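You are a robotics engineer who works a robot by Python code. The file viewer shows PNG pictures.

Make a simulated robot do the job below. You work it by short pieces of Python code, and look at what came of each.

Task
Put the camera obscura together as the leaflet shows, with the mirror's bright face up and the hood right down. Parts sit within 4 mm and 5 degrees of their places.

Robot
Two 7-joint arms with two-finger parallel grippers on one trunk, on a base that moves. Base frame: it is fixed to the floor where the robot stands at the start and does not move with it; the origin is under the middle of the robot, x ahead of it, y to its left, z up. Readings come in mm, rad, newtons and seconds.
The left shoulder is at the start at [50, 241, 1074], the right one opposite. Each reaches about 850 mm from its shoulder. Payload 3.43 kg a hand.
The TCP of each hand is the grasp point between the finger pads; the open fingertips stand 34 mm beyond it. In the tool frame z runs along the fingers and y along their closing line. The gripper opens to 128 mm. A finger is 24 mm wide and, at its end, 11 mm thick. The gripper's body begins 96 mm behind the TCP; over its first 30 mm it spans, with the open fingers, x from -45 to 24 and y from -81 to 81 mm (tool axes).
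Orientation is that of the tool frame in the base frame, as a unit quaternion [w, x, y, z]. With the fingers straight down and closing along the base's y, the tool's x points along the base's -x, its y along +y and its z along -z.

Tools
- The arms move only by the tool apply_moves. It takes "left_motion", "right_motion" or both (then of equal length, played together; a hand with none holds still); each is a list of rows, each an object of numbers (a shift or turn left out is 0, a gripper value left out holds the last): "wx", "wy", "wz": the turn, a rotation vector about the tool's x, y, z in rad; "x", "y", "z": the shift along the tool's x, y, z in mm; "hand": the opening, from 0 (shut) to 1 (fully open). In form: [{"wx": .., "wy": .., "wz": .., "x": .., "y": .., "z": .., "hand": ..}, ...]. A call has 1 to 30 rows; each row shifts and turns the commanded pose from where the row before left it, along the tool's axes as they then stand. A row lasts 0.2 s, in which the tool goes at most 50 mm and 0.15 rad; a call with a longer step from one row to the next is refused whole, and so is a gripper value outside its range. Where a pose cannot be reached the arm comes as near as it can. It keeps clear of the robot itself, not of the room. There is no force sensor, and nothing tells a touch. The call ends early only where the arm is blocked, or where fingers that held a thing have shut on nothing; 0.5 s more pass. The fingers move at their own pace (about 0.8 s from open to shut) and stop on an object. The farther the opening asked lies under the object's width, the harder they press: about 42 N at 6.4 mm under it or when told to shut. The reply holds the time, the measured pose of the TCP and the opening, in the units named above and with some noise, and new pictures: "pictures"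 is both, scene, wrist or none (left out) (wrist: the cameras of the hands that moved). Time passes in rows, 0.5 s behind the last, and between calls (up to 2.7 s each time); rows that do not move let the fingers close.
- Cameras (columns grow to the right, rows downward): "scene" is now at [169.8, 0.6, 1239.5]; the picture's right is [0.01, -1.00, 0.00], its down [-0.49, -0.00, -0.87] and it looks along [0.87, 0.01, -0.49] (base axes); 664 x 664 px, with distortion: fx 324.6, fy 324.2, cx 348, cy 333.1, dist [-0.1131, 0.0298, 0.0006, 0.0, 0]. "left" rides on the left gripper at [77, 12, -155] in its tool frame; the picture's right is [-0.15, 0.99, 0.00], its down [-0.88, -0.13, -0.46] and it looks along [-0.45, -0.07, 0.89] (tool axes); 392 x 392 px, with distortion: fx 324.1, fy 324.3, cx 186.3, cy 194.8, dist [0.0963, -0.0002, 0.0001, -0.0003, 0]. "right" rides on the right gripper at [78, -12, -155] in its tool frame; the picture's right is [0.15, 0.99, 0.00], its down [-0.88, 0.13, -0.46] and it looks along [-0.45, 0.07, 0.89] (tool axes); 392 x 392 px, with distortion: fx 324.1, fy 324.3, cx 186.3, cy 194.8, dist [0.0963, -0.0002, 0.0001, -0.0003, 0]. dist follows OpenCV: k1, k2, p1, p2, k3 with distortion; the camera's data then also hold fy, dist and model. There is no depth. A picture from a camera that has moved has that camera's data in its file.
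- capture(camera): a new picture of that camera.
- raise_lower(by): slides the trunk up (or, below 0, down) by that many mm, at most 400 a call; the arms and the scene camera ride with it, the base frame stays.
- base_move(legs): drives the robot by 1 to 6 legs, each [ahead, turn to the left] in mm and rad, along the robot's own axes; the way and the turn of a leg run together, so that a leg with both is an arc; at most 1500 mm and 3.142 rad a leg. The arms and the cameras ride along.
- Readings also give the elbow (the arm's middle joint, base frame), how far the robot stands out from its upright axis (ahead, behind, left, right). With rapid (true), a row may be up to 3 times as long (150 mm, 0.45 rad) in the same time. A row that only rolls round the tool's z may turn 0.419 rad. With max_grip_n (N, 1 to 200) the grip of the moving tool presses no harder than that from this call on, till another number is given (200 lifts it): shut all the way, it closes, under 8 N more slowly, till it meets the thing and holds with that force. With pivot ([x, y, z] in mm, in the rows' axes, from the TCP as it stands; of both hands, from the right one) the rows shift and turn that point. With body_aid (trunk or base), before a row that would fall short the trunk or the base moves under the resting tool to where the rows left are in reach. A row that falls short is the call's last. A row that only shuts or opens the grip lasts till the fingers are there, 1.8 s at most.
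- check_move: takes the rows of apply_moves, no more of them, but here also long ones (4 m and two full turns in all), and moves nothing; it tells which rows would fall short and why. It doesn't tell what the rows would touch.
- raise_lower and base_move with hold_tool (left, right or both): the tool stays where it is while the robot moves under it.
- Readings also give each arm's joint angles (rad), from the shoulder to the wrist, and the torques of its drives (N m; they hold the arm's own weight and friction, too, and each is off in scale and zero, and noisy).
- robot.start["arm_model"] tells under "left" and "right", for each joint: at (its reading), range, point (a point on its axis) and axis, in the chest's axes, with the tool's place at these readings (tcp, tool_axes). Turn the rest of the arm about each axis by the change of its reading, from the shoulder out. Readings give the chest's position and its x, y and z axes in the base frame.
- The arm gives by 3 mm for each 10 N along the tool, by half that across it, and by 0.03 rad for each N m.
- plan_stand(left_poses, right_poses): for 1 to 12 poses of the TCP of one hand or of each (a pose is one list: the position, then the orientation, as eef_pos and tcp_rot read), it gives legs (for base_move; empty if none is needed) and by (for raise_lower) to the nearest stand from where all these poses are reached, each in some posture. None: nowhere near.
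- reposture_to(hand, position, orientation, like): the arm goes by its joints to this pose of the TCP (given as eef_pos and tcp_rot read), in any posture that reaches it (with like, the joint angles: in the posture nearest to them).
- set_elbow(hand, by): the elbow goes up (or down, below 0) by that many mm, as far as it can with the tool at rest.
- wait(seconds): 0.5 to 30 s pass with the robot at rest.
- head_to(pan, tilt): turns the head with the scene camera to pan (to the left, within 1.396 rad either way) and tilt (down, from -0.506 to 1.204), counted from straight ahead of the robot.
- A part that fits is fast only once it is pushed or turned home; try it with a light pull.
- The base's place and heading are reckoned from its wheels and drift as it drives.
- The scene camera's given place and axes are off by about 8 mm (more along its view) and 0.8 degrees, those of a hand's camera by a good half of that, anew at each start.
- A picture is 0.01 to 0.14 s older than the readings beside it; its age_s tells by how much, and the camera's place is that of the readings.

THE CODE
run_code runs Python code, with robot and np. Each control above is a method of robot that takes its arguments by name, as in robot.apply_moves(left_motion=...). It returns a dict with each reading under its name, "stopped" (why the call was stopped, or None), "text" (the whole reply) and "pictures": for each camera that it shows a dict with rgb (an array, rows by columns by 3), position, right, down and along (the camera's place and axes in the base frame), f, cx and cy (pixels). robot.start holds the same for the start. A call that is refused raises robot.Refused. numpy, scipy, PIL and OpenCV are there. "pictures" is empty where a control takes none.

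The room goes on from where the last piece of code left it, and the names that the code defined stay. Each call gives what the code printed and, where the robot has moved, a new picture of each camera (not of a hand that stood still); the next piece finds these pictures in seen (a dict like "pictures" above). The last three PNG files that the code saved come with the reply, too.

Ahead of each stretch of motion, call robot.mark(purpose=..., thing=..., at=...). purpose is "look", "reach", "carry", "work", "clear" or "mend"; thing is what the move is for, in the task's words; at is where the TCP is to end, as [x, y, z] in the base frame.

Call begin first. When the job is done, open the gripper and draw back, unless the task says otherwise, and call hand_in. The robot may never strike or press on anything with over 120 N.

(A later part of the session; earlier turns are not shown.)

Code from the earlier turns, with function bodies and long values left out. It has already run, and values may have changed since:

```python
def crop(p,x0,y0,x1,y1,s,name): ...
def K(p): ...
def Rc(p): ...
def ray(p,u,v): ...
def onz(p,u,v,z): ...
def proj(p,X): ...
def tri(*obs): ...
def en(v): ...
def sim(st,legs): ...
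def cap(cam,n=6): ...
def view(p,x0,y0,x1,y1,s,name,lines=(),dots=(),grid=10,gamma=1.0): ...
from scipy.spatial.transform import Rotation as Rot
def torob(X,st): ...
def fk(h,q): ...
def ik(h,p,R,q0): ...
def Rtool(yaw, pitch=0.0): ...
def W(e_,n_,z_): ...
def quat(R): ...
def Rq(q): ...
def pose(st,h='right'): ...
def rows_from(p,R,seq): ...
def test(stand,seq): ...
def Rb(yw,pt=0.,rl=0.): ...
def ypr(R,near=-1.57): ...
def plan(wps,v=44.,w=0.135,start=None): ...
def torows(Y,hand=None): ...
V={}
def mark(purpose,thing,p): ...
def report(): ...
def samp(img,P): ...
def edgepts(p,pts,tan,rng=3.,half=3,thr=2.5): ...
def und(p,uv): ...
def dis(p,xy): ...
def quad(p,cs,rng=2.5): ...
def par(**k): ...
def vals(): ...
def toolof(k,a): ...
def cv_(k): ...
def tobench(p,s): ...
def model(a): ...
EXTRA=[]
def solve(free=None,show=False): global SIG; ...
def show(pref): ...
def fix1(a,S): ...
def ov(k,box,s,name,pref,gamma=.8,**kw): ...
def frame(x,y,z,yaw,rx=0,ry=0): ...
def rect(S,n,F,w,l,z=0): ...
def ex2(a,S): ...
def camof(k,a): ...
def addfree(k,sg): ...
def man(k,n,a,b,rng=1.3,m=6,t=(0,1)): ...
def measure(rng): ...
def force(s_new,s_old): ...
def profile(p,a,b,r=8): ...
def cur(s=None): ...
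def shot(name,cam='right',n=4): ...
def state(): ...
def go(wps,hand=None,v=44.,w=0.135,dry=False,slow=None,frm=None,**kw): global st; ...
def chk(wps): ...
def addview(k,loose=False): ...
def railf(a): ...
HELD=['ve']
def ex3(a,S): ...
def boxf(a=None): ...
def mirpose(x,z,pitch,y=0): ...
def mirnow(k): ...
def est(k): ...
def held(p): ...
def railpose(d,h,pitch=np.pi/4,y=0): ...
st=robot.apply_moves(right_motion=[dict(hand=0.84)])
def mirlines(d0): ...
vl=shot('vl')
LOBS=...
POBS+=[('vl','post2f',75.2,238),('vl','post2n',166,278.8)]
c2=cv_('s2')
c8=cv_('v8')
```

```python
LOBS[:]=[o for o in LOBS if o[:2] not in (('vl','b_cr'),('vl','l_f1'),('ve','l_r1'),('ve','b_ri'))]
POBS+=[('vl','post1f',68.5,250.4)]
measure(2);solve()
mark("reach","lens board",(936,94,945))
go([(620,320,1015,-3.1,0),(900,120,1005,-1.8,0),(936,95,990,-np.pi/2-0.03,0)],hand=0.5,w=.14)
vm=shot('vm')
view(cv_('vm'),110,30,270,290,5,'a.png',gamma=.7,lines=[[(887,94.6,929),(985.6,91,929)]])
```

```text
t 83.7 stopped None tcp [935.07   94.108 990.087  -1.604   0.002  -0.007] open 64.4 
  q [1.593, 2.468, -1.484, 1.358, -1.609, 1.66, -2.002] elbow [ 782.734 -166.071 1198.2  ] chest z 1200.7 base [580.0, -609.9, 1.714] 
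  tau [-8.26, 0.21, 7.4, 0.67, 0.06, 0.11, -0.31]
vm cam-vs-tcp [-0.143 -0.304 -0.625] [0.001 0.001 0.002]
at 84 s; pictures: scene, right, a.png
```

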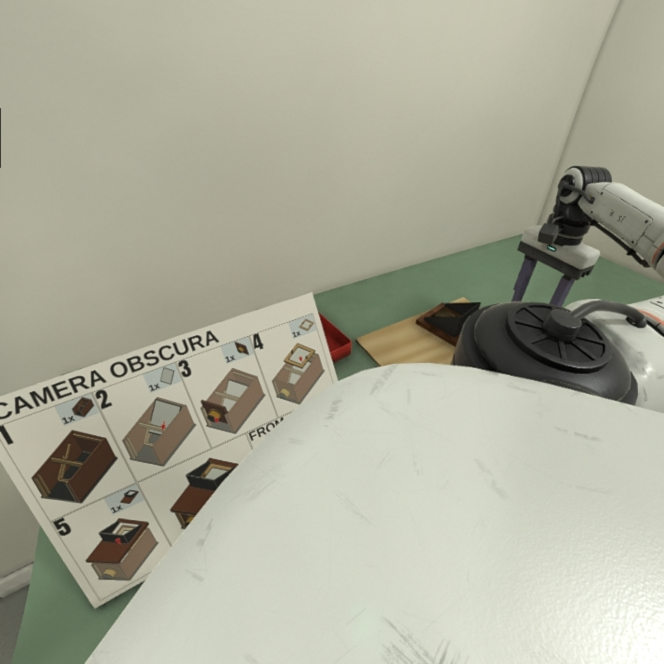

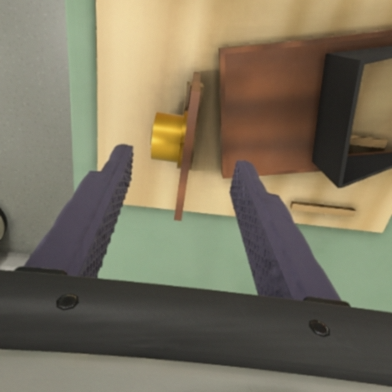

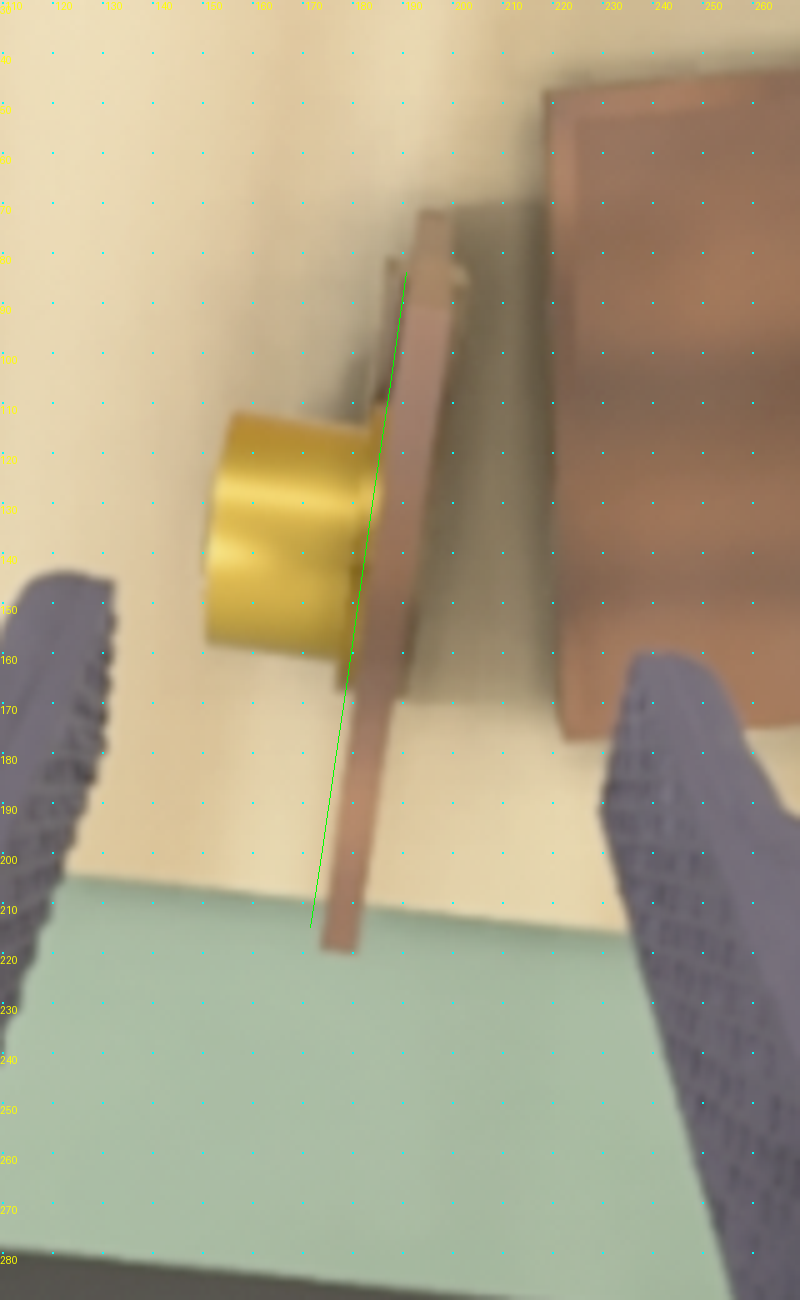

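```python
par(qx=(939,20),qy=(96,20),qz=(930,10),qyaw=(-.03,.1),qrx=(0.03,.1),qW=(98,.5),qH=(103,3),qT=(6,.5))
def boardS(S,pre,F,a):
    w,t,H=a['qW']/2,a['qT']/2,a['qH']
    for sx,X in ((-1,'W'),(1,'E')):
        for sy,Y in ((-1,'S'),(1,'N')):
            S[pre+'t'+X+Y]=F((sx*w,sy*t,0));S[pre+'b'+X+Y]=F((sx*w,sy*t,-H));S[pre+'v'+X+Y]=F((sx*w,sy*t,0),(sx*w,sy*t,-H))
            S[pre+'T'+Y]=F((-w,sy*t,0),(w,sy*t,0));S[pre+'B'+Y]=F((-w,sy*t,-H),(w,sy*t,-H))
        S[pre+'T'+X]=F((sx*w,-t,0),(sx*w,t,0));S[pre+'B'+X]=F((sx*w,-t,-H),(sx*w,t,-H))
EXTRA.append(lambda a,S:boardS(S,'q_',frame(a['qx'],a['qy'],a['qz'],a['qyaw'],a['qrx']),a))
POBS+=[('vm','q_tES',173.3,219.3),('vm','q_tEN',180.7,220.3),('vm','q_tWS',190.2,90),('vm','q_tWN',199.3,91.2),('vm','q_bWS',193,71.3),('s2','q_tWS',546.3,316.7),('s2','q_tES',590.8,316.6),('s2','q_bWS',525.7,348.7),('v8','q_bWN',296,244.7)]
man('vm','q_TS',(180,171),(173.8,215));man('vm','q_TN',(187.7,173),(181.3,216));man('v8','q_vWS',(295.7,251),(315.5,298.5));man('v8','q_vEN',(378,267.5),(388,281),m=3)
man('s2','q_vES',(588,320),(573,339),m=4);man('s2','q_vWN',(544.7,315.5),(526,345.5),0,m=3)
EXTRA.append(lambda a,S:S.update(tE=np.r_[S['t1'],S['t2']]))
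man('vm','tS',(96.5,10),(97.5,160),2);man('vm','tE',(128,205),(228,215.5),2);man('vm','tE',(300,224),(378,232),2)
measure(2);solve(show=True);show(('q','tz','vm'))
ov('vm',(110,30,270,290),5,'a.png',('q_T','q_B','q_v','tE'),gamma=.7)
view(vm,205,20,392,230,7,'b.png',gamma=.6)
view(V['v8'],275,10,392,250,6,'c.png',gamma=.6)
```

```text
rms 0.22651005590113024 [('v5', 'miE', [-0.0, -0.1, -0.1, -0.0, -0.0, 2.6]), ('v1', 'r_up', [0.9, 0.8]), ('v1', 'r_up', [0.8, 0.8]), ('v1', 'r_top', [-0.9, 0.3])]
{'tz': (827.076, 1.084), 'vm_0': (-1.628, 0.727), 'vm_1': (-0.541, 0.61), 'vm_2': (-0.465, 0.658), 'vm_3': (-0.0, 0.001), 'vm_4': (0.001, 0.001), 'vm_5': (-0.0, 0.001), 'qx': (937.602, 0.741), 'qy': (96.098, 0.604), 'qz': (930.212, 1.235), 'qyaw': (-0.02, 0.003), 'qrx': (0.044, 0.004), 'qW': (98.234, 0.374), 'qH': (101.344, 1.08), 'qT': (5.786, 0.167)}
at 84 s; pictures: a.png, b.png, c.png
```

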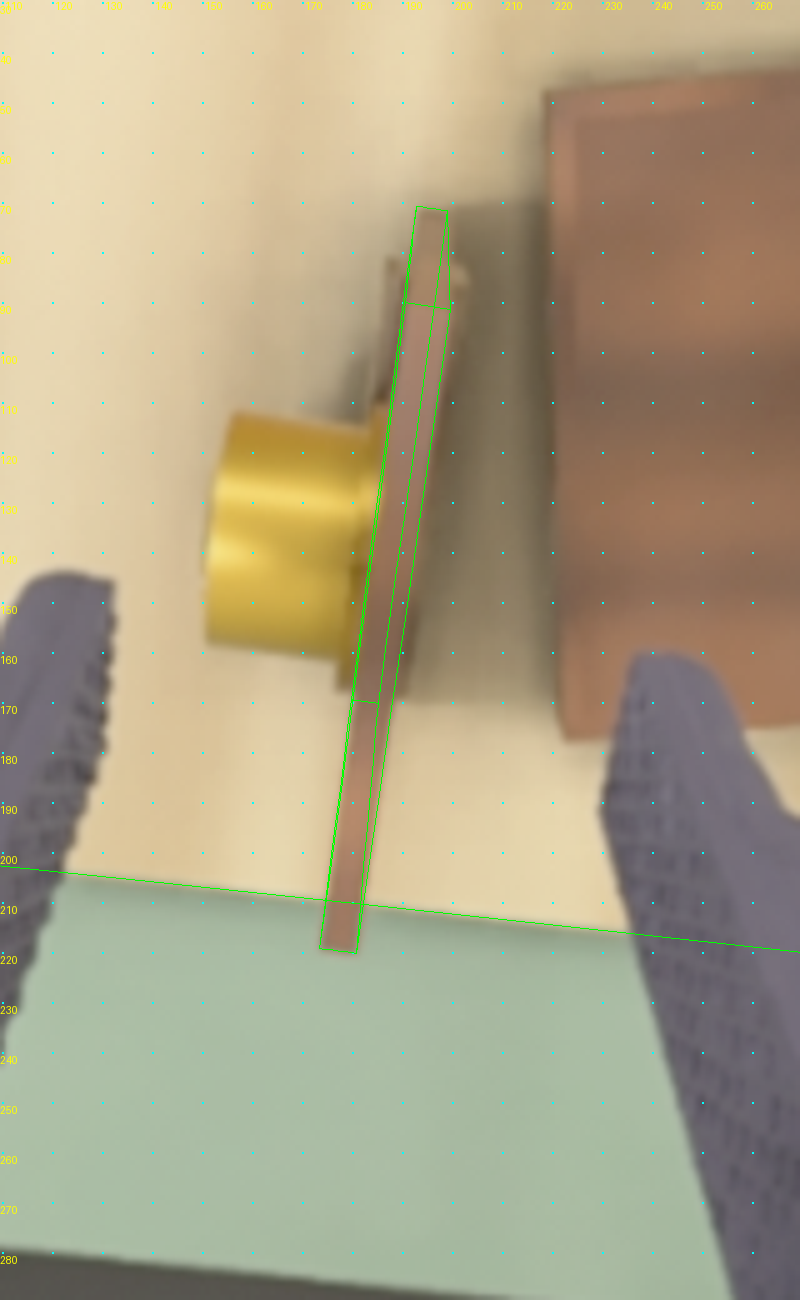

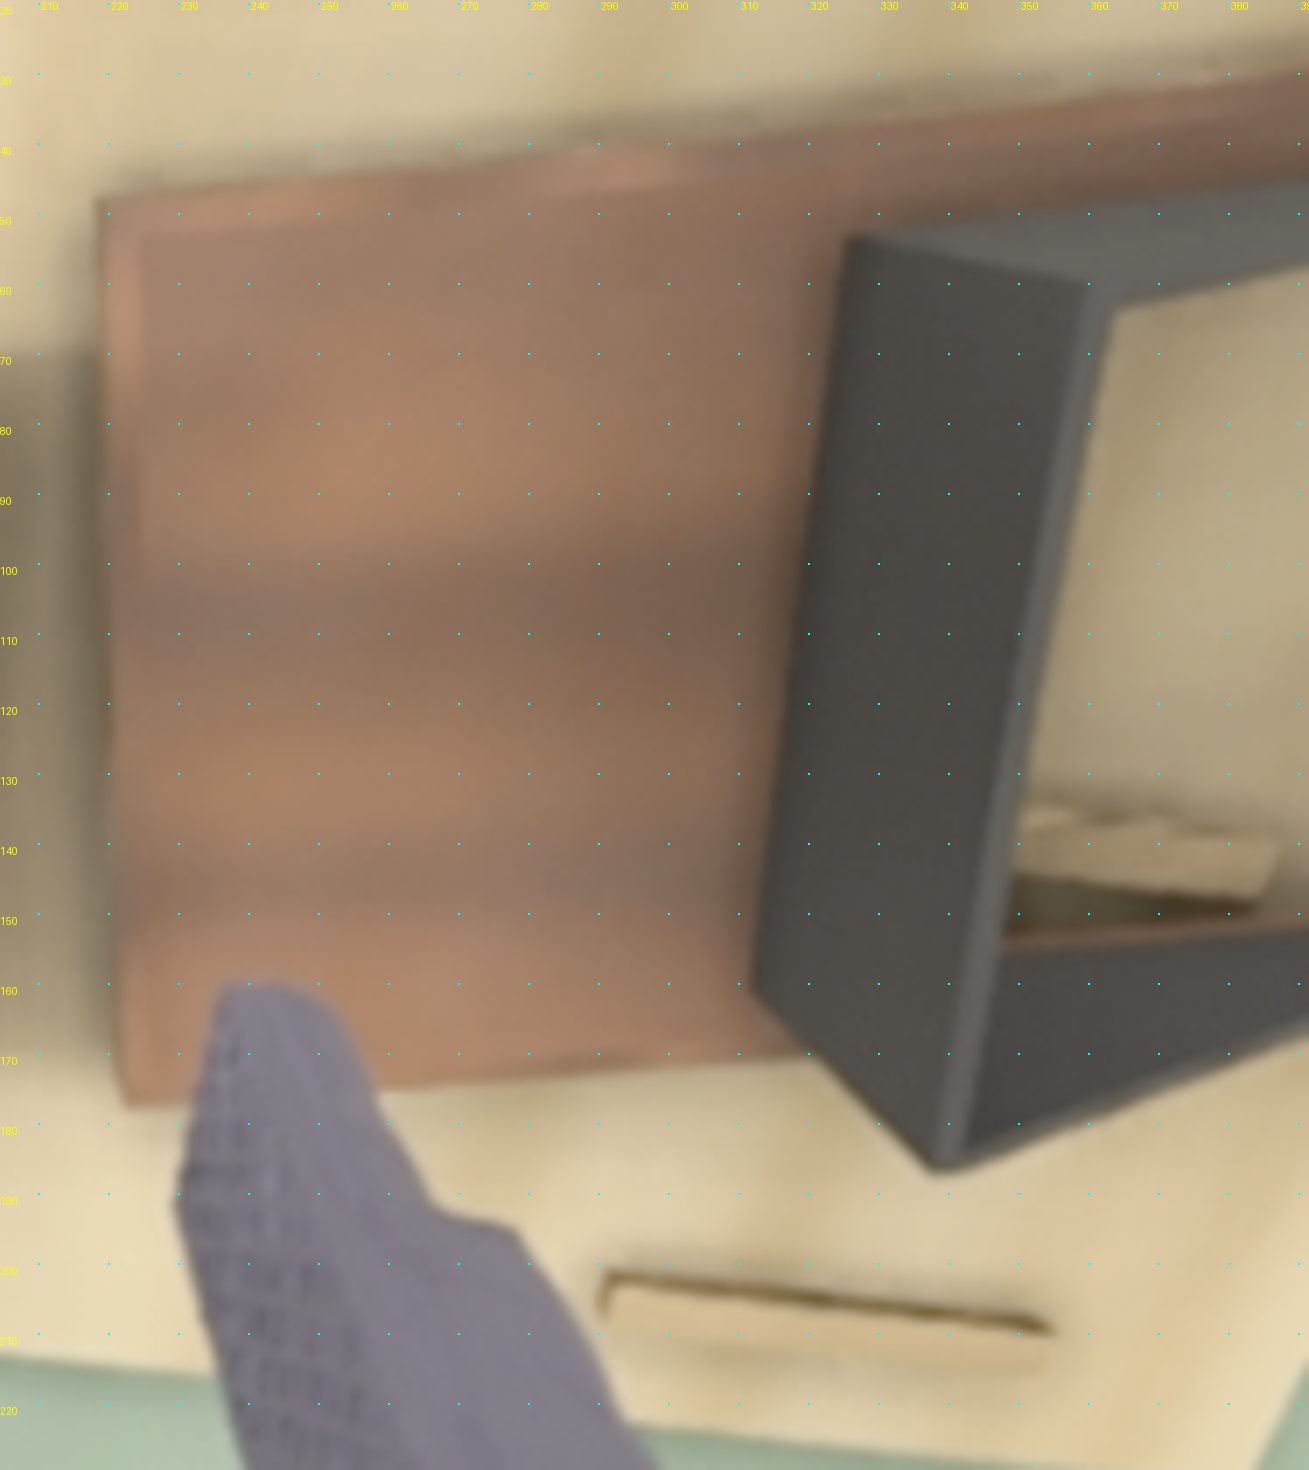

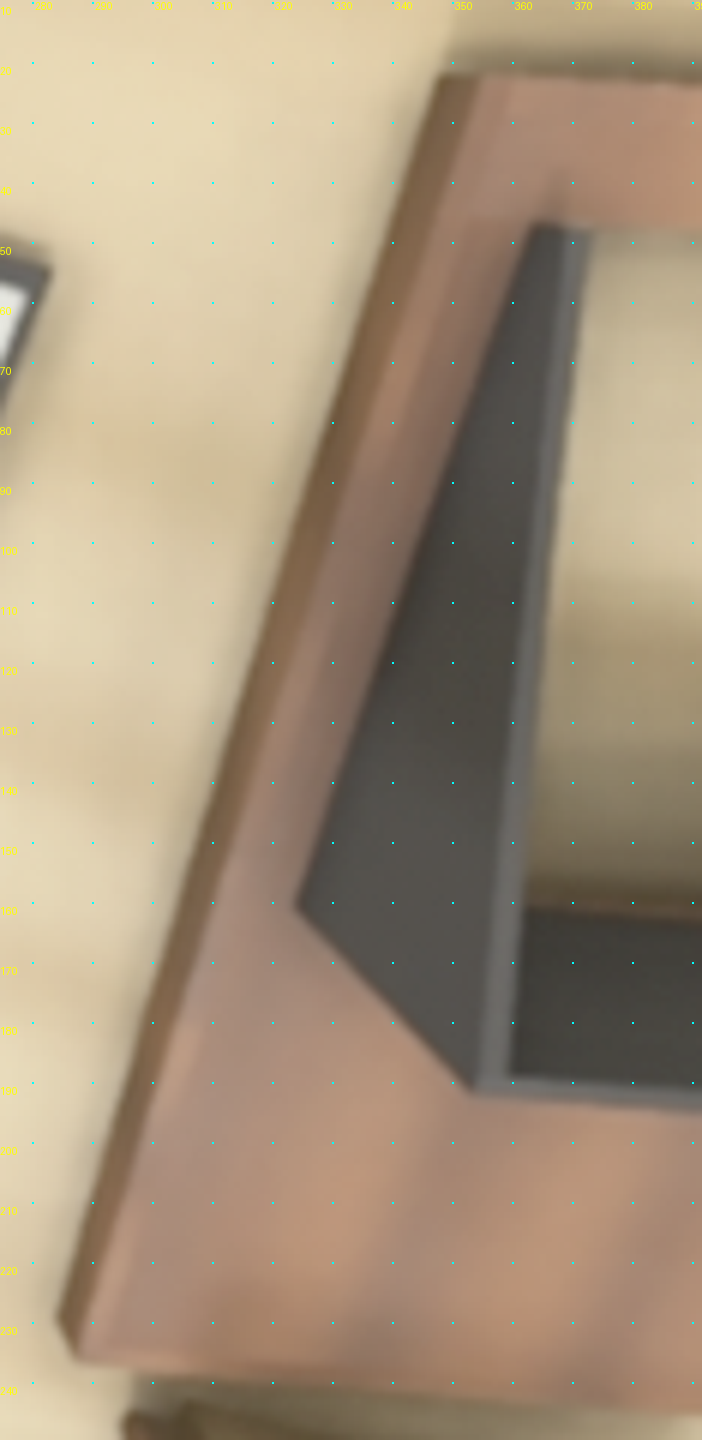

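```python
go([(937.7,99.8,947,-np.pi/2-0.02,0)],hand=0.25,v=18,frm=est('vm'))
sa=st
st=robot.apply_moves(right_motion=[dict(hand=0.0)]);report();print(force(st,sa))
vn=shot('vn')
ov('vn',(110,30,270,290),5,'a.png',('q_T','q_B','q_v','tE'),gamma=.7)
```

```text
t 85.0 stopped None tcp [938.169 101.563 946.388  -1.593  -0.006   0.002] open 32.6 
  q [1.7, 2.436, -1.607, 1.306, -1.676, 1.597, -2.03] elbow [ 786.397 -156.231 1179.3  ] chest z 1208.7 base [580.0, -609.9, 1.714] 
  tau [-7.79, -1.26, 7.44, 1.41, 0.12, 0.14, -0.28]
t 85.8 stopped None tcp [938.458 100.513 947.626  -1.594   0.003   0.006] open 5.3 
  q [1.696, 2.438, -1.607, 1.314, -1.681, 1.593, -2.021] elbow [ 782.113 -152.669 1179.   ] chest z 1208.7 base [580.0, -609.9, 1.714] 
  tau [-7.29, -0.69, 7.27, 1.21, 0.13, 0.31, -0.3]
[0.313 0.642 0.468]
vn cam-vs-tcp [-0.578 -0.006  1.652] [ 0.003 -0.002 -0.002]
at 86 s; pictures: scene, right, a.png
```

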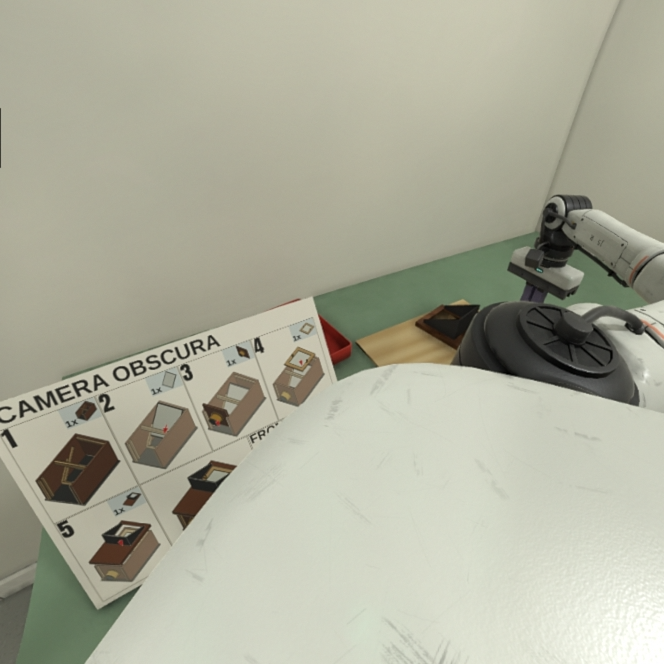

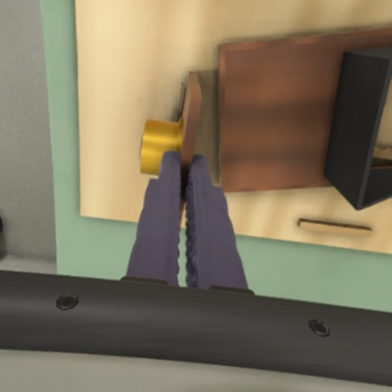

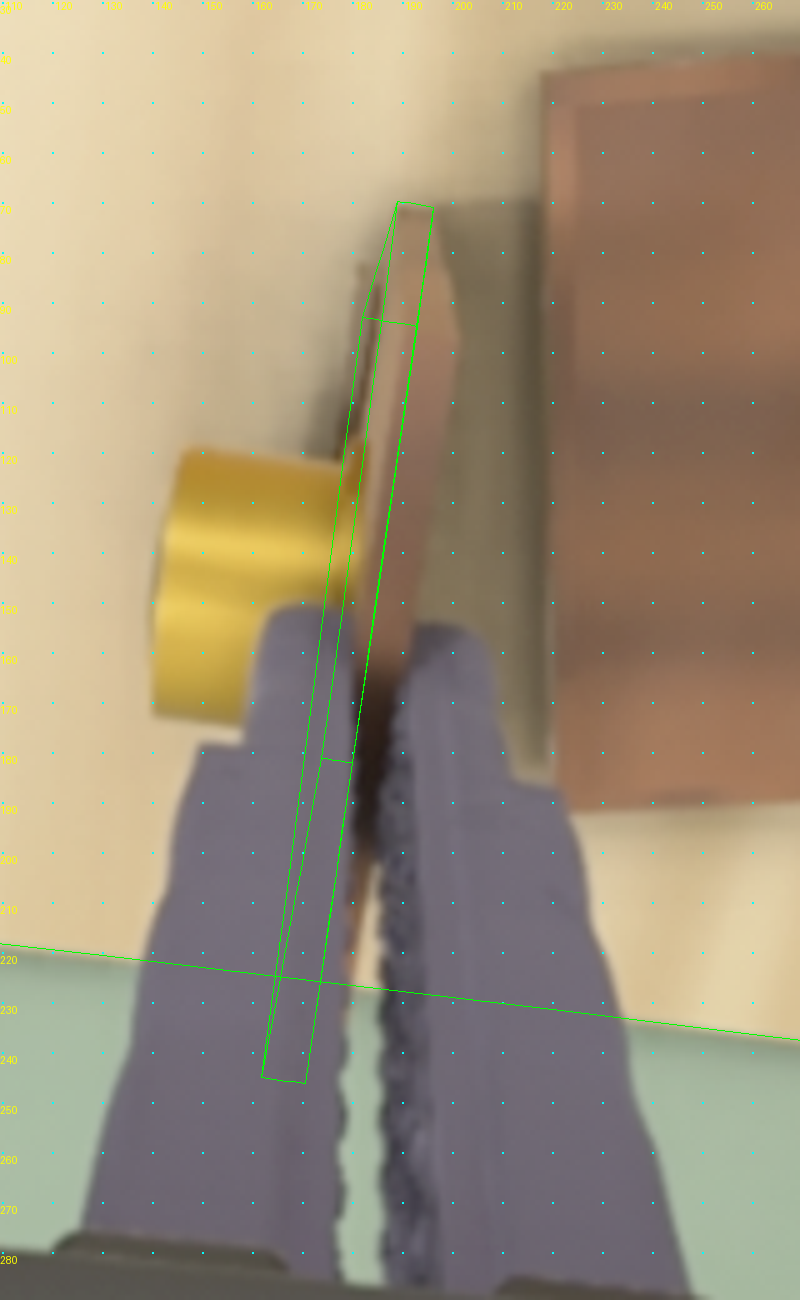

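```python
a=vals();slotx=-a['bL']+(a['p1']/2+(a['p2']+a['p3'])/2)/2;slot=boxf()((slotx,0,0))[0];print(slotx,slot)
mark("carry","lens board",(slot[0],slot[1],946))
x0=state();yb=-np.pi+a['byaw']
go([(x0[0],x0[1],990,x0[3],0),(810,140,1015,-1.8,0),(620,335,1045,-2.3,0),(400,376,1078,-2.8,0),(slot[0]+25,slot[1],1072,yb+.02,0),(slot[0],slot[1],1055,yb,0)],frm=x0)
vo=shot('vo')
ov('vo',(130,20,300,200),7,'a.png',('b_','post'),gamma=.7)
```

```text
-180.29998064617706 [200.03  376.082 929.969]
t 90.7 stopped None tcp [ 201.32   373.123 1057.239   -3.146   -0.004    0.002] open 5.3 
  q [1.611, 0.574, -1.297, 0.941, -1.723, 1.824, 1.005] elbow [ 436.98  196.82 1220.5 ] chest z 1204.3 base [580.0, -609.9, 1.714] 
  tau [16.16, 0.79, 6.09, 1.72, 0.12, 0.24, -0.28]
vo cam-vs-tcp [-1.435 -0.318 -0.322] [ 0.    -0.001  0.   ]
at 91 s; pictures: scene, right, a.png
```

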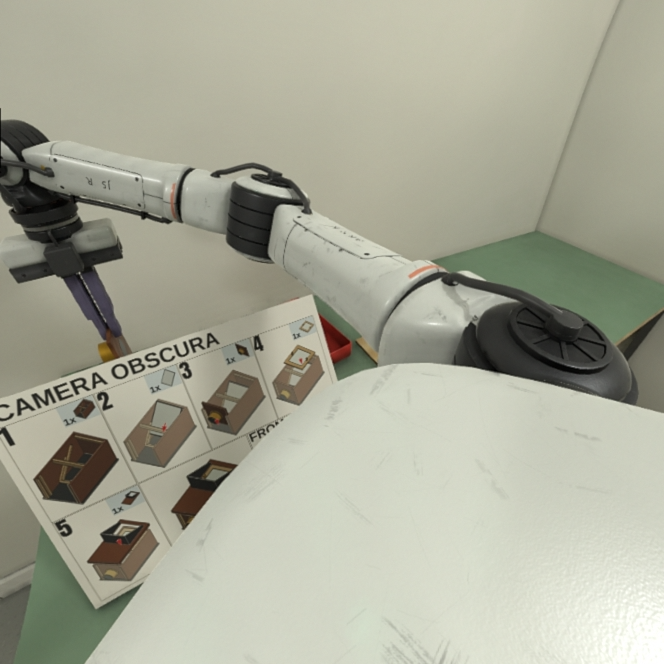

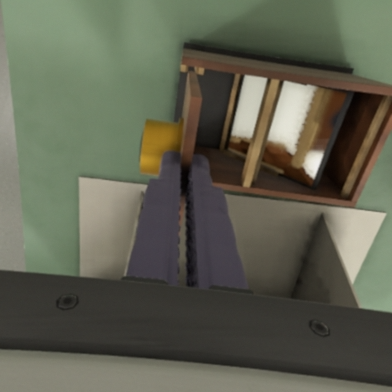

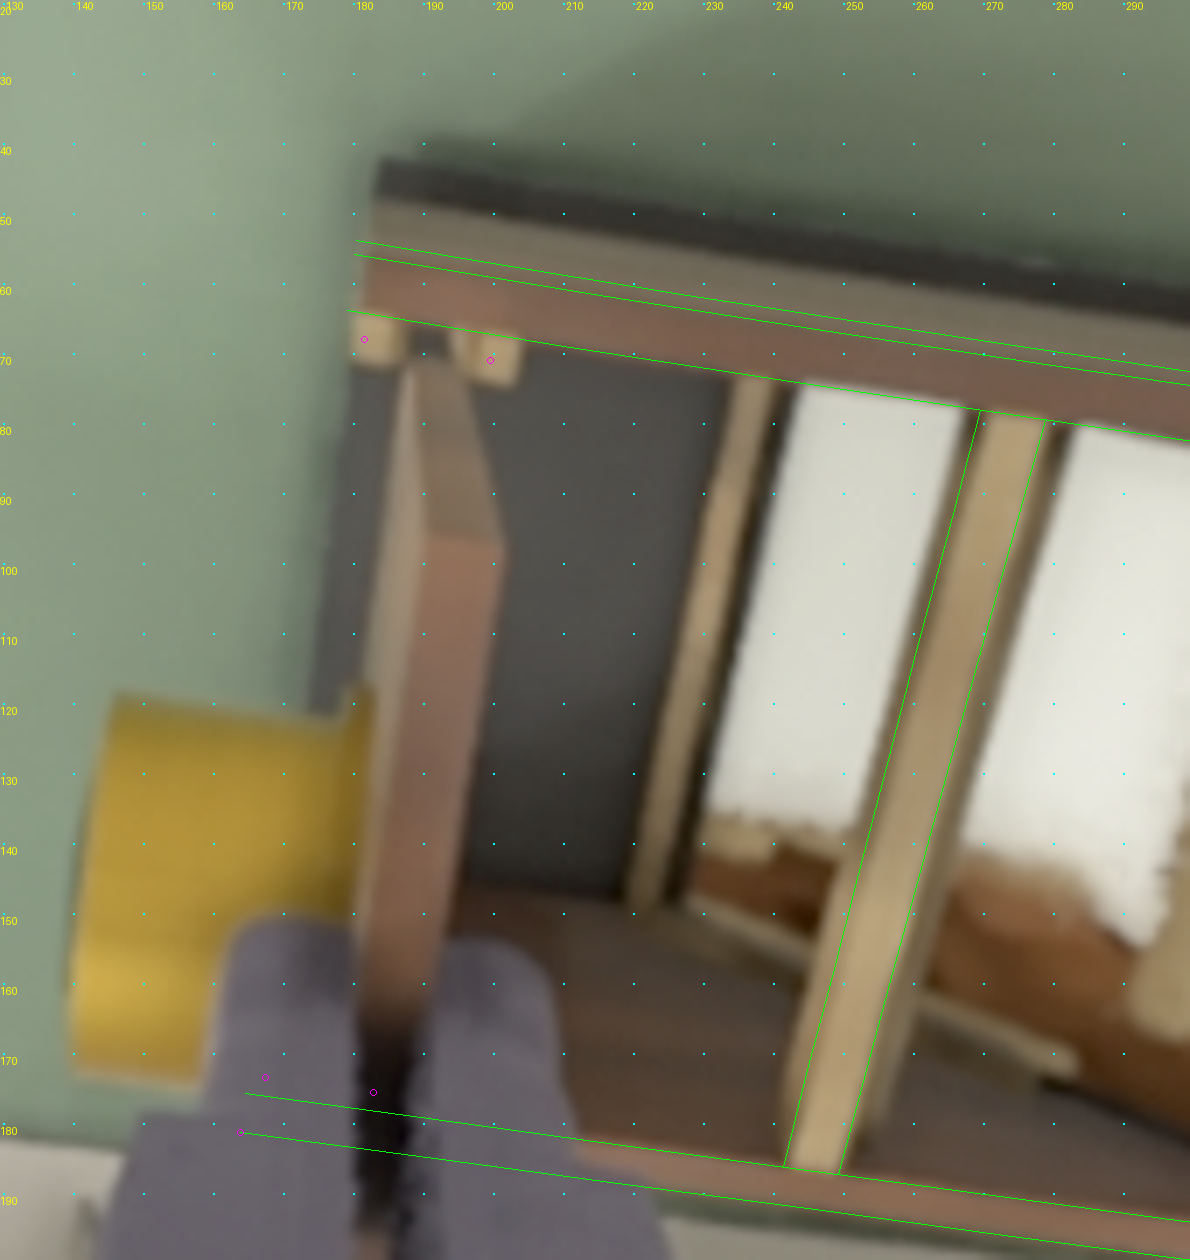

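```python
par(ux=(0.4,1.5),uy=(0,.3),uz=(18,2),uyaw=(0,.004),urx=(0,.005),ury=(0,.005))
HB=['vn','vo']
FL=np.diag([-1.,1,-1])
def boardtool(a):
    F=frame(0,0,0,a['uyaw'],a['urx'],a['ury']);return np.array([a['ux'],a['uy'],a['uz']]),FL@F.R
def ex4(a,S):
    tb,Rb_=boardtool(a)
    for k in HB:
        t,R=toolof(k,a);boardS(S,'u'+k,lambda *P:(np.array(P,float)@Rb_.T+tb)@R.T+t,a)
EXTRA.append(ex4);HELD[:]=['ve'];HB[:]=['vo']
POBS+=[('vo','uvotWS',190,95.8),('vo','uvotWN',201.7,97.3),('vo','uvobWS',188.4,70),('vo','uvobWN',195.8,71.2),('vo','post1f',182.7,68),('vo','post2f',200.8,70.8)]
man('vo','uvoTN',(201,101),(194.5,145));man('vo','uvoTS',(189.5,100),(184,142));man('vo','uvovWN',(197.3,78),(200.8,93),m=3);man('vo','uvoBS',(186.7,77),(181.7,114))
LOBS+=[('vo','b_cf',.15,.9),('vo','b_cr',.15,.9),('vo','b_fi',.12,.22),('vo','b_fi',.32,.38),('vo','b_fi',.5,.62),('vo','b_ni',.28,.38),('vo','b_ni',.48,.9),('vo','b_no',.3,.9),('vo','b_ro',.1,.7)]
measure(2.5);solve();measure(2);solve(show=True);show(('b','ux','uy','uz','ur','qW','qH','qT','vo','p'))
def slotX():
    a=vals();return -a['bL']+(a['p1']/2+(a['p2']+a['p3'])/2)/2
def boardnow(k):
    a=vals();t,R=toolof(k,a);tb,Rb_=boardtool(a);B=boxf()
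    P=np.array([(x*a['qW']/2,0,z) for z in (-a['qH'],0) for x in (-1,1)]);P=(((P@Rb_.T+tb)@R.T+t)-B.t)@B.R-[slotX(),0,0];print('half inner',a['bW']/2-a['bt'],'\n',P)
def boardpose(zb,dx=0,dy=0):
    a=vals();tb,Rb_=boardtool(a);B=boxf();Rw=B.R@Rot.from_euler('z',-np.pi/2).as_matrix();R=Rw@Rb_.T
    return np.r_[B((slotX()+dx,dy,zb+a['qH']))[0]-R@tb,ypr(R,-3.14)]
boardnow('vo');print(est('vo'),boardpose(3))
```

```text
rms 0.23603367339121814 [('vo', 'b_fi', [-0.1, 1.0, 0.8]), ('v5', 'miE', [0.0, -0.1, -0.1, -0.0, -0.0, 2.6]), ('v1', 'r_up', [0.9, 0.8]), ('v1', 'r_up', [0.8, 0.9]), ('v1', 'r_top', [-0.9, 0.3])]
{'bx': (380.202, 0.439), 'by': (374.193, 0.259), 'bz': (930.37, 1.018), 'byaw': (-0.011, 0.002), 'bL': (189.453, 0.805), 'bW': (111.12, 0.425), 'bt': (5.844, 0.061), 'bf': (-114.107, 0.417), 'br': (-106.478, 0.393), 'bH': (103.544, 0.853), 'p1': (4.779, 1.039), 'p2': (14.287, 2.21), 'p3': (20.287, 2.21), 'pw': (5.283, 0.376), 'qW': (98.185, 0.369), 'qH': (101.45, 1.068), 'qT': (5.987, 0.111), 'vo_0': (-0.452, 0.521), 'vo_1': (0.114, 0.458), 'vo_2': (0.84, 0.501), 'vo_3': (-0.0, 0.001), 'vo_4': (-0.0, 0.001), 'vo_5': (0.001, 0.001), 'ux': (0.293, 0.463), 'uy': (0.036, 0.196), 'uz': (16.425, 1.916), 'uyaw': (0.0, 0.003), 'urx': (-0.002, 0.002), 'ury': (0.004, 0.003)}
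half inner 49.71612571337982 
 [[ -0.415  47.403  10.228]
 [  0.3   -50.777   9.451]
 [ -0.049  46.604 111.674]
 [  0.666 -51.576 110.897]]
[ 200.868  373.237 1058.079   -3.145   -0.004    0.002] [ 200.526  375.857 1051.246   -3.152    0.004   -0.002]
at 91 s; pictures: none, as the robot has not moved
```

```python
sa=st
go([boardpose(5),boardpose(-3.5)],v=4.5,frm=est('vo'));print(force(st,sa))
def boxobs(k,L,rng=3):
    LOBS.extend([(k,)+l for l in L]);measure(rng);solve(free=[f'{k}_{i}' for i in range(6)]);measure(2);solve(free=[f'{k}_{i}' for i in range(6)],show=True);show((k,))
vp=shot('vp')
LB=[('b_cf',.15,.9),('b_cr',.15,.9),('b_fi',.12,.22),('b_fi',.32,.38),('b_fi',.5,.62),('b_ni',.28,.38),('b_ni',.48,.9),('b_no',.3,.9)]
boxobs('vp',LB);boardnow('vp')
ov('vp',(130,20,300,200),7,'a.png',('b_','post'),gamma=.7)
```

```text
t 92.1 stopped None tcp [ 200.559  376.092 1043.492   -3.155    0.01    -0.004] open 5.3 
  q [1.59, 0.562, -1.304, 0.906, -1.724, 1.806, 0.991] elbow [ 430.733  197.336 1214.1  ] chest z 1204.3 base [580.0, -609.9, 1.714] 
  tau [17.21, 0.87, 5.79, 1.76, 0.07, 0.19, -0.3]
[-0.026 -0.351 -0.96 ]
vp cam-vs-tcp [-0.279  0.013 -0.617] [ 0.001  0.003 -0.   ]
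rms 0.24512233719803378 [('vo', 'b_fi', [-0.0, 1.0, 0.8]), ('vp', 'b_fi', [-0.4, -0.3, 1.2]), ('v5', 'miE', [0.0, -0.1, -0.1, -0.0, -0.0, 2.6]), ('v1', 'r_up', [0.9, 0.8]), ('v1', 'r_up', [0.8, 0.9]), ('v1', 'r_top', [-0.9, 0.3])]
{'vp_0': (-0.394, 0.22), 'vp_1': (-0.154, 0.224), 'vp_2': (-0.132, 0.45), 'vp_3': (-0.0, 0.001), 'vp_4': (0.0, 0.001), 'vp_5': (0.0, 0.001)}
half inner 49.71612571337982 
 [[  0.024  48.49   -5.168]
 [ -0.234 -49.694  -4.603]
 [ -0.196  49.074  96.28 ]
 [ -0.454 -49.11   96.845]]
at 92 s; pictures: scene, right, a.png
```

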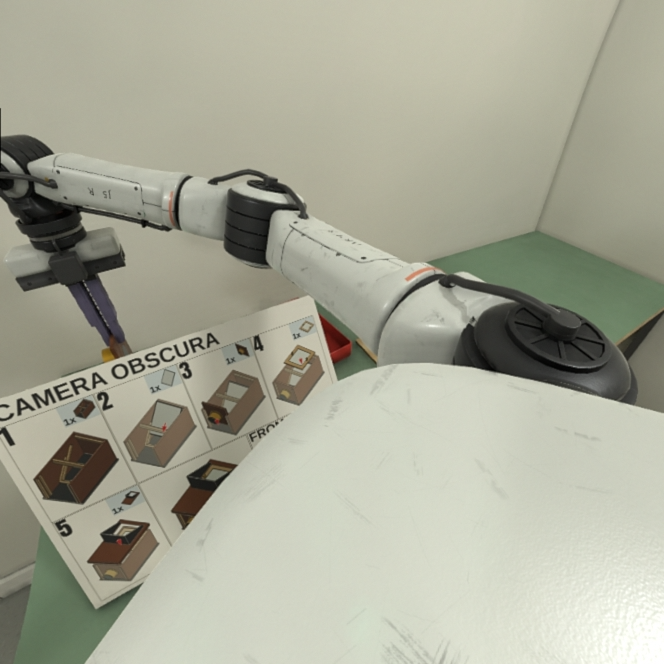

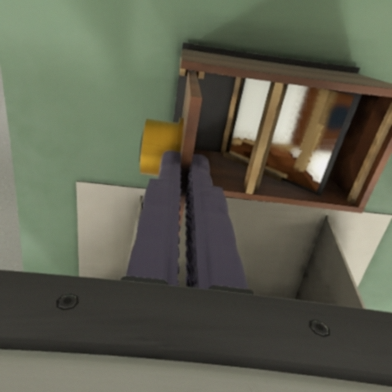

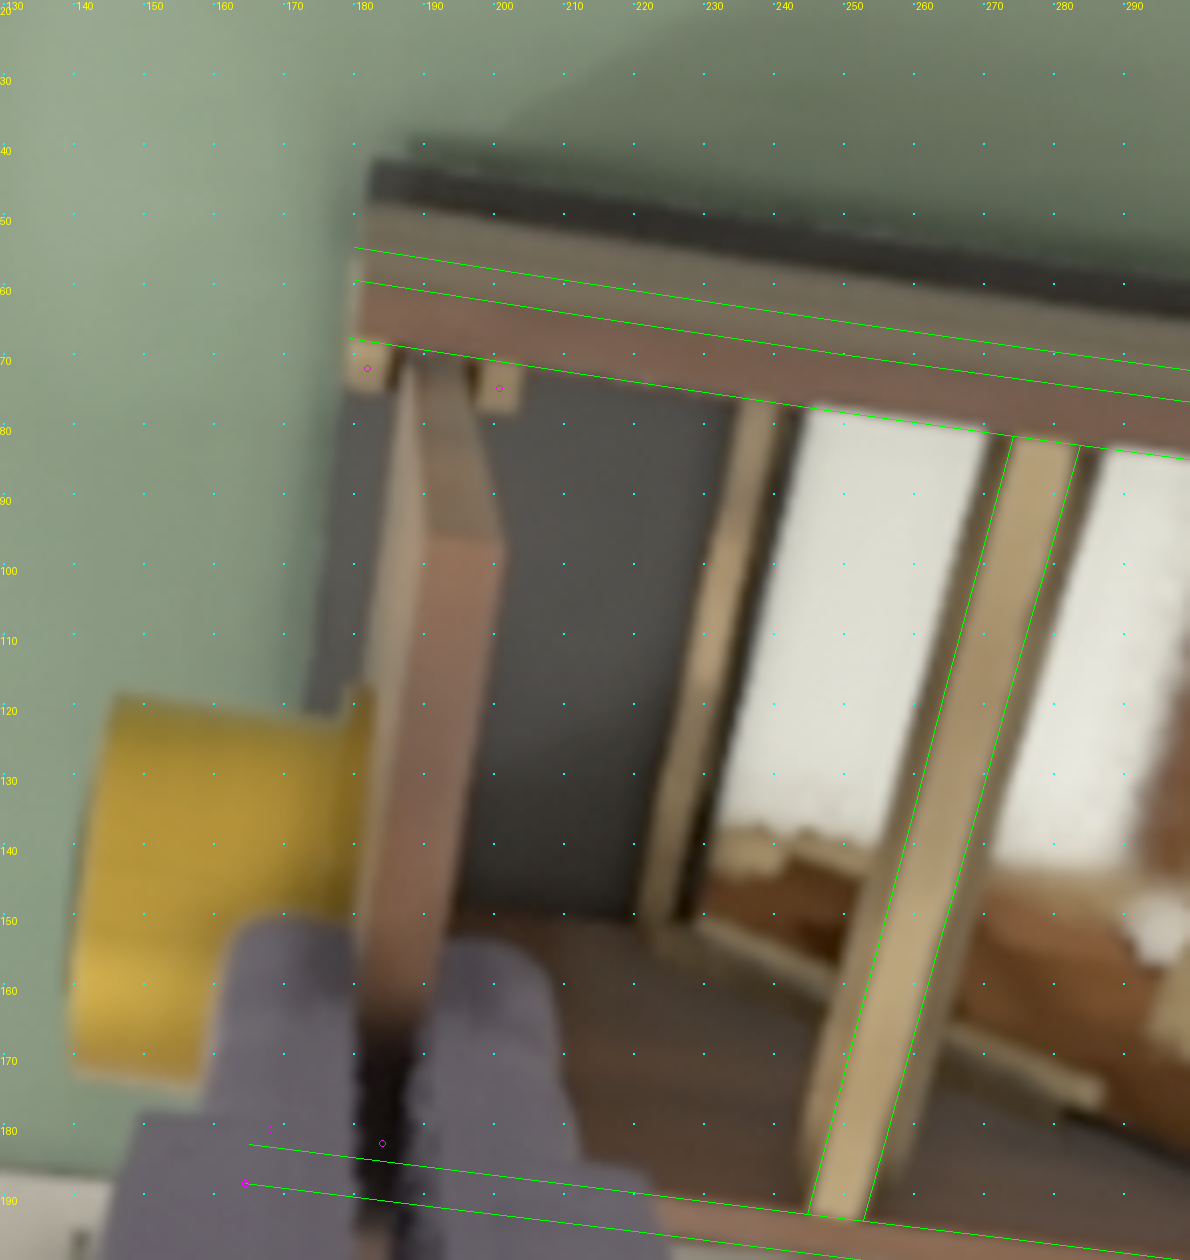

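```python
sa=st
ok=go([boardpose(-62)],v=12,frm=est('vp'));F=force(st,sa);print(F)
vq=shot('vq');boxobs('vq',LB[:6]+[('b_ni',.48,.8),('b_no',.3,.8)]);boardnow('vq')
ov('vq',(130,20,330,240),5,'a.png',('b_','post'),gamma=.7)
```

```text
t 93.9 stopped None tcp [199.86  374.496 986.581  -3.154   0.003   0.004] open 5.3 
  q [1.487, 0.595, -1.316, 0.969, -1.742, 1.7, 1.016] elbow [ 443.26   198.499 1188.2  ] chest z 1204.3 base [580.0, -609.9, 1.714] 
  tau [16.34, 1.71, 6.57, 1.67, 0.21, -0.03, -0.32]
[ 0.788 -0.212  0.475]
vq cam-vs-tcp [-1.642 -2.012  0.363] [ 0.002 -0.001  0.001]
rms 0.25569765644995823 [('vo', 'b_fi', [-0.0, 1.0, 0.8]), ('vp', 'b_fi', [-0.4, -0.3, 1.2]), ('vq', 'b_cr', [-0.7, -0.9, -0.9, -0.7, -0.7, -0.4, -0.4, -0.4]), ('v5', 'miE', [0.0, -0.1, -0.1, -0.0, -0.0, 2.6]), ('v1', 'r_up', [0.9, 0.8]), ('v1', 'r_up', [0.8, 0.9]), ('v1', 'r_top', [-0.9, 0.3])]
{'vq_0': (0.695, 0.172), 'vq_1': (0.84, 0.155), 'vq_2': (0.237, 0.336), 'vq_3': (0.0, 0.001), 'vq_4': (-0.0, 0.001), 'vq_5': (0.0, 0.001)}
half inner 49.71612571337982 
 [[ -0.579  48.664 -61.387]
 [ -0.759 -49.521 -61.463]
 [  0.027  48.585  40.061]
 [ -0.153 -49.6    39.985]]
at 94 s; pictures: scene, right, a.png
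```

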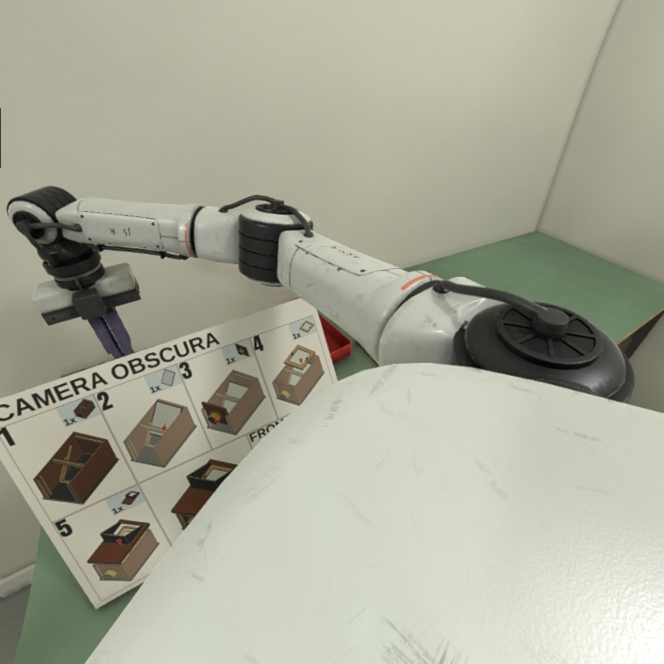

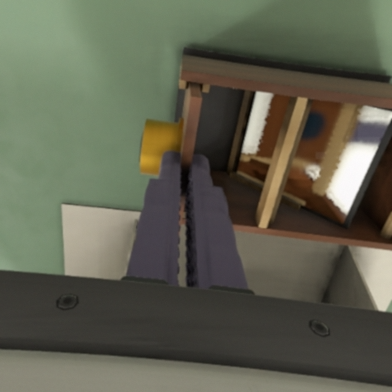

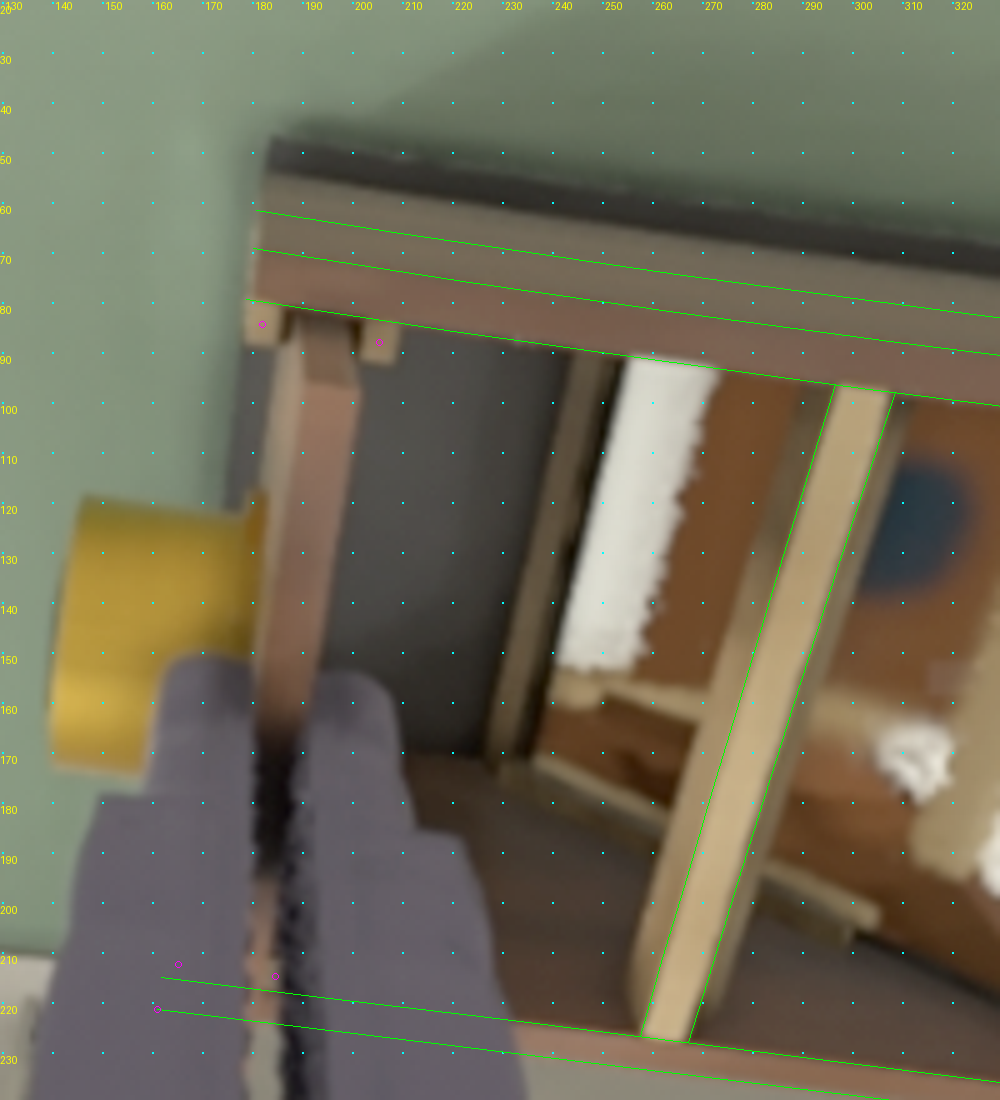

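```python
sa=st
t=boardpose(-105.5);print(t)
ok=go([boardpose(-92)],v=14,slow=([t],7),frm=est('vq'));F=force(st,sa);print(F)
vr=shot('vr');boxobs('vr',[('b_cf',.15,.9),('b_fi',.12,.22),('b_fi',.32,.38),('b_ni',.28,.38),('b_ni',.48,.7),('b_no',.3,.7)]);boardnow('vr')
ov('vr',(130,20,330,260),5,'a.png',('b_','post'),gamma=.7)
```

```text
[200.526 375.857 942.746  -3.152   0.004  -0.002]
t 95.7 stopped None tcp [200.581 375.094 944.96   -3.153  -0.002  -0.001] open 5.3 
  q [1.421, 0.592, -1.332, 0.963, -1.763, 1.625, 1.012] elbow [ 441.26   198.182 1169.7  ] chest z 1204.5 base [580.0, -609.9, 1.714] 
  tau [13.23, 0.89, 4.85, 1.41, 0.28, 0.03, -0.34]
[0.096 0.459 5.946]
vr cam-vs-tcp [-1.31  -0.063 -0.679] [ 0.001 -0.001  0.   ]
rms 0.2576257594849365 [('vo', 'b_fi', [-0.0, 1.0, 0.8]), ('vp', 'b_fi', [-0.4, -0.3, 1.2]), ('vq', 'b_cr', [-0.7, -0.9, -0.9, -0.8, -0.7, -0.4, -0.4, -0.4]), ('v5', 'miE', [0.0, -0.1, -0.1, -0.0, -0.0, 2.6]), ('v1', 'r_up', [0.9, 0.8]), ('v1', 'r_up', [0.8, 0.9]), ('v1', 'r_top', [-0.9, 0.3])]
{'vr_0': (-0.626, 0.167), 'vr_1': (0.789, 0.141), 'vr_2': (1.343, 0.315), 'vr_3': (-0.0, 0.001), 'vr_4': (-0.0, 0.001), 'vr_5': (-0.0, 0.001)}
half inner 49.71612571337982 
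 [[  -0.509   49.809 -101.649]
 [  -0.641  -48.375 -102.23 ]
 [  -0.506   49.208   -0.201]
 [  -0.638  -48.975   -0.782]]
at 96 s; pictures: scene, right, a.png
```

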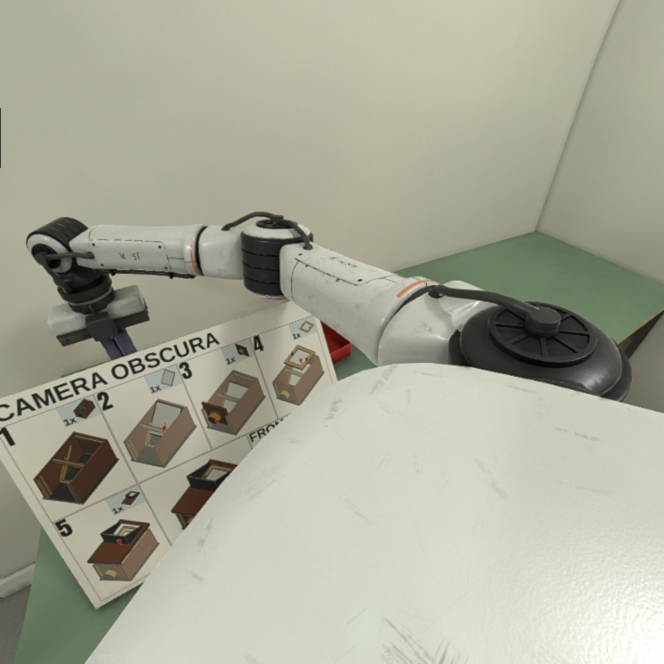

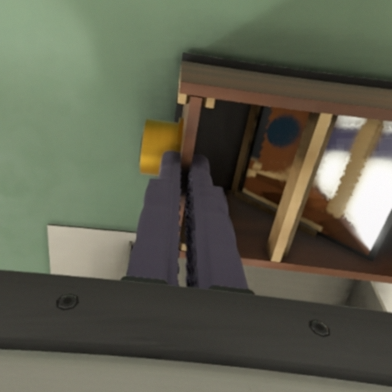

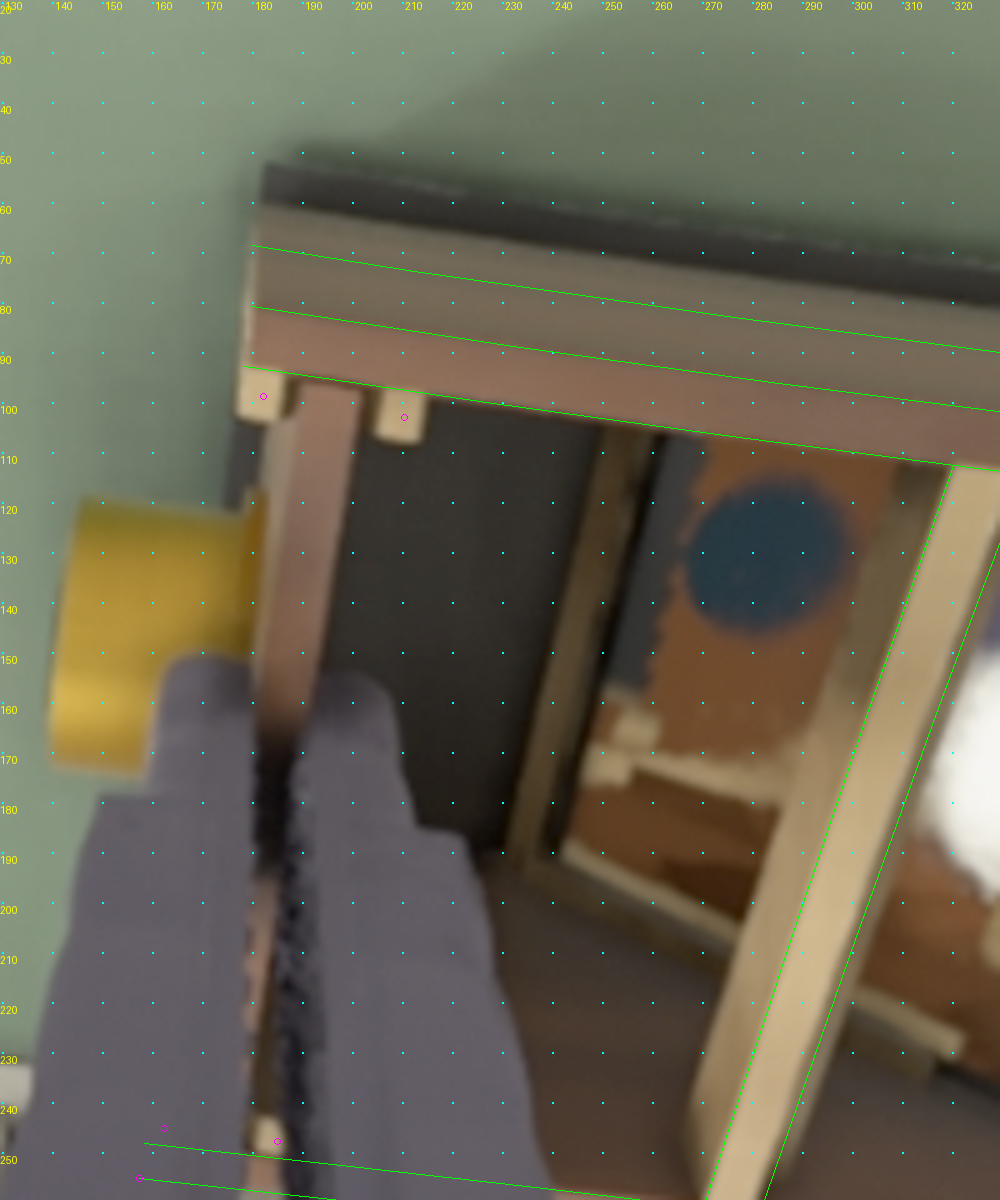

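```python
mark("clear","lens board",(205,375,1000))
st=robot.apply_moves(right_motion=[dict(z=-2,hand=0.25),dict()]);report()
x0=state();a=vals();show(('sx','sy','sz','sr','k'))
mark("reach","screen",(757,72,875))
ok=go([(x0[0]+3,x0[1],995,x0[3],0),(420,372,1005,-2.7,0),(640,310,990,-2.2,0),(750,120,945,-1.7,0),(757,72.5,915,-np.pi/2-0.028,0)],frm=x0,dry=True)
```

```text
t 96.7 stopped None tcp [199.831 374.723 944.112  -3.154  -0.001  -0.001] open 32.2 
  q [1.419, 0.592, -1.332, 0.965, -1.763, 1.625, 1.014] elbow [ 440.965  195.841 1170.9  ] chest z 1204.3 base [580.0, -609.9, 1.714] 
  tau [15.76, 2.38, 6.15, 1.87, 0.13, 0.13, -0.31]
{'sx': (757.173, 0.0), 'sy': (72.832, 0.0), 'sz': (838.818, 0.0), 'syaw': (-0.024, 0.0), 'kz': (11.069, 0.0), 'ky': (39.081, 0.0), 'srx': (0.044, 0.0), 'sry': (0.008, 0.0)}
NOT MOVED 20 every row is in reach
at 97 s; pictures: scene, right
```

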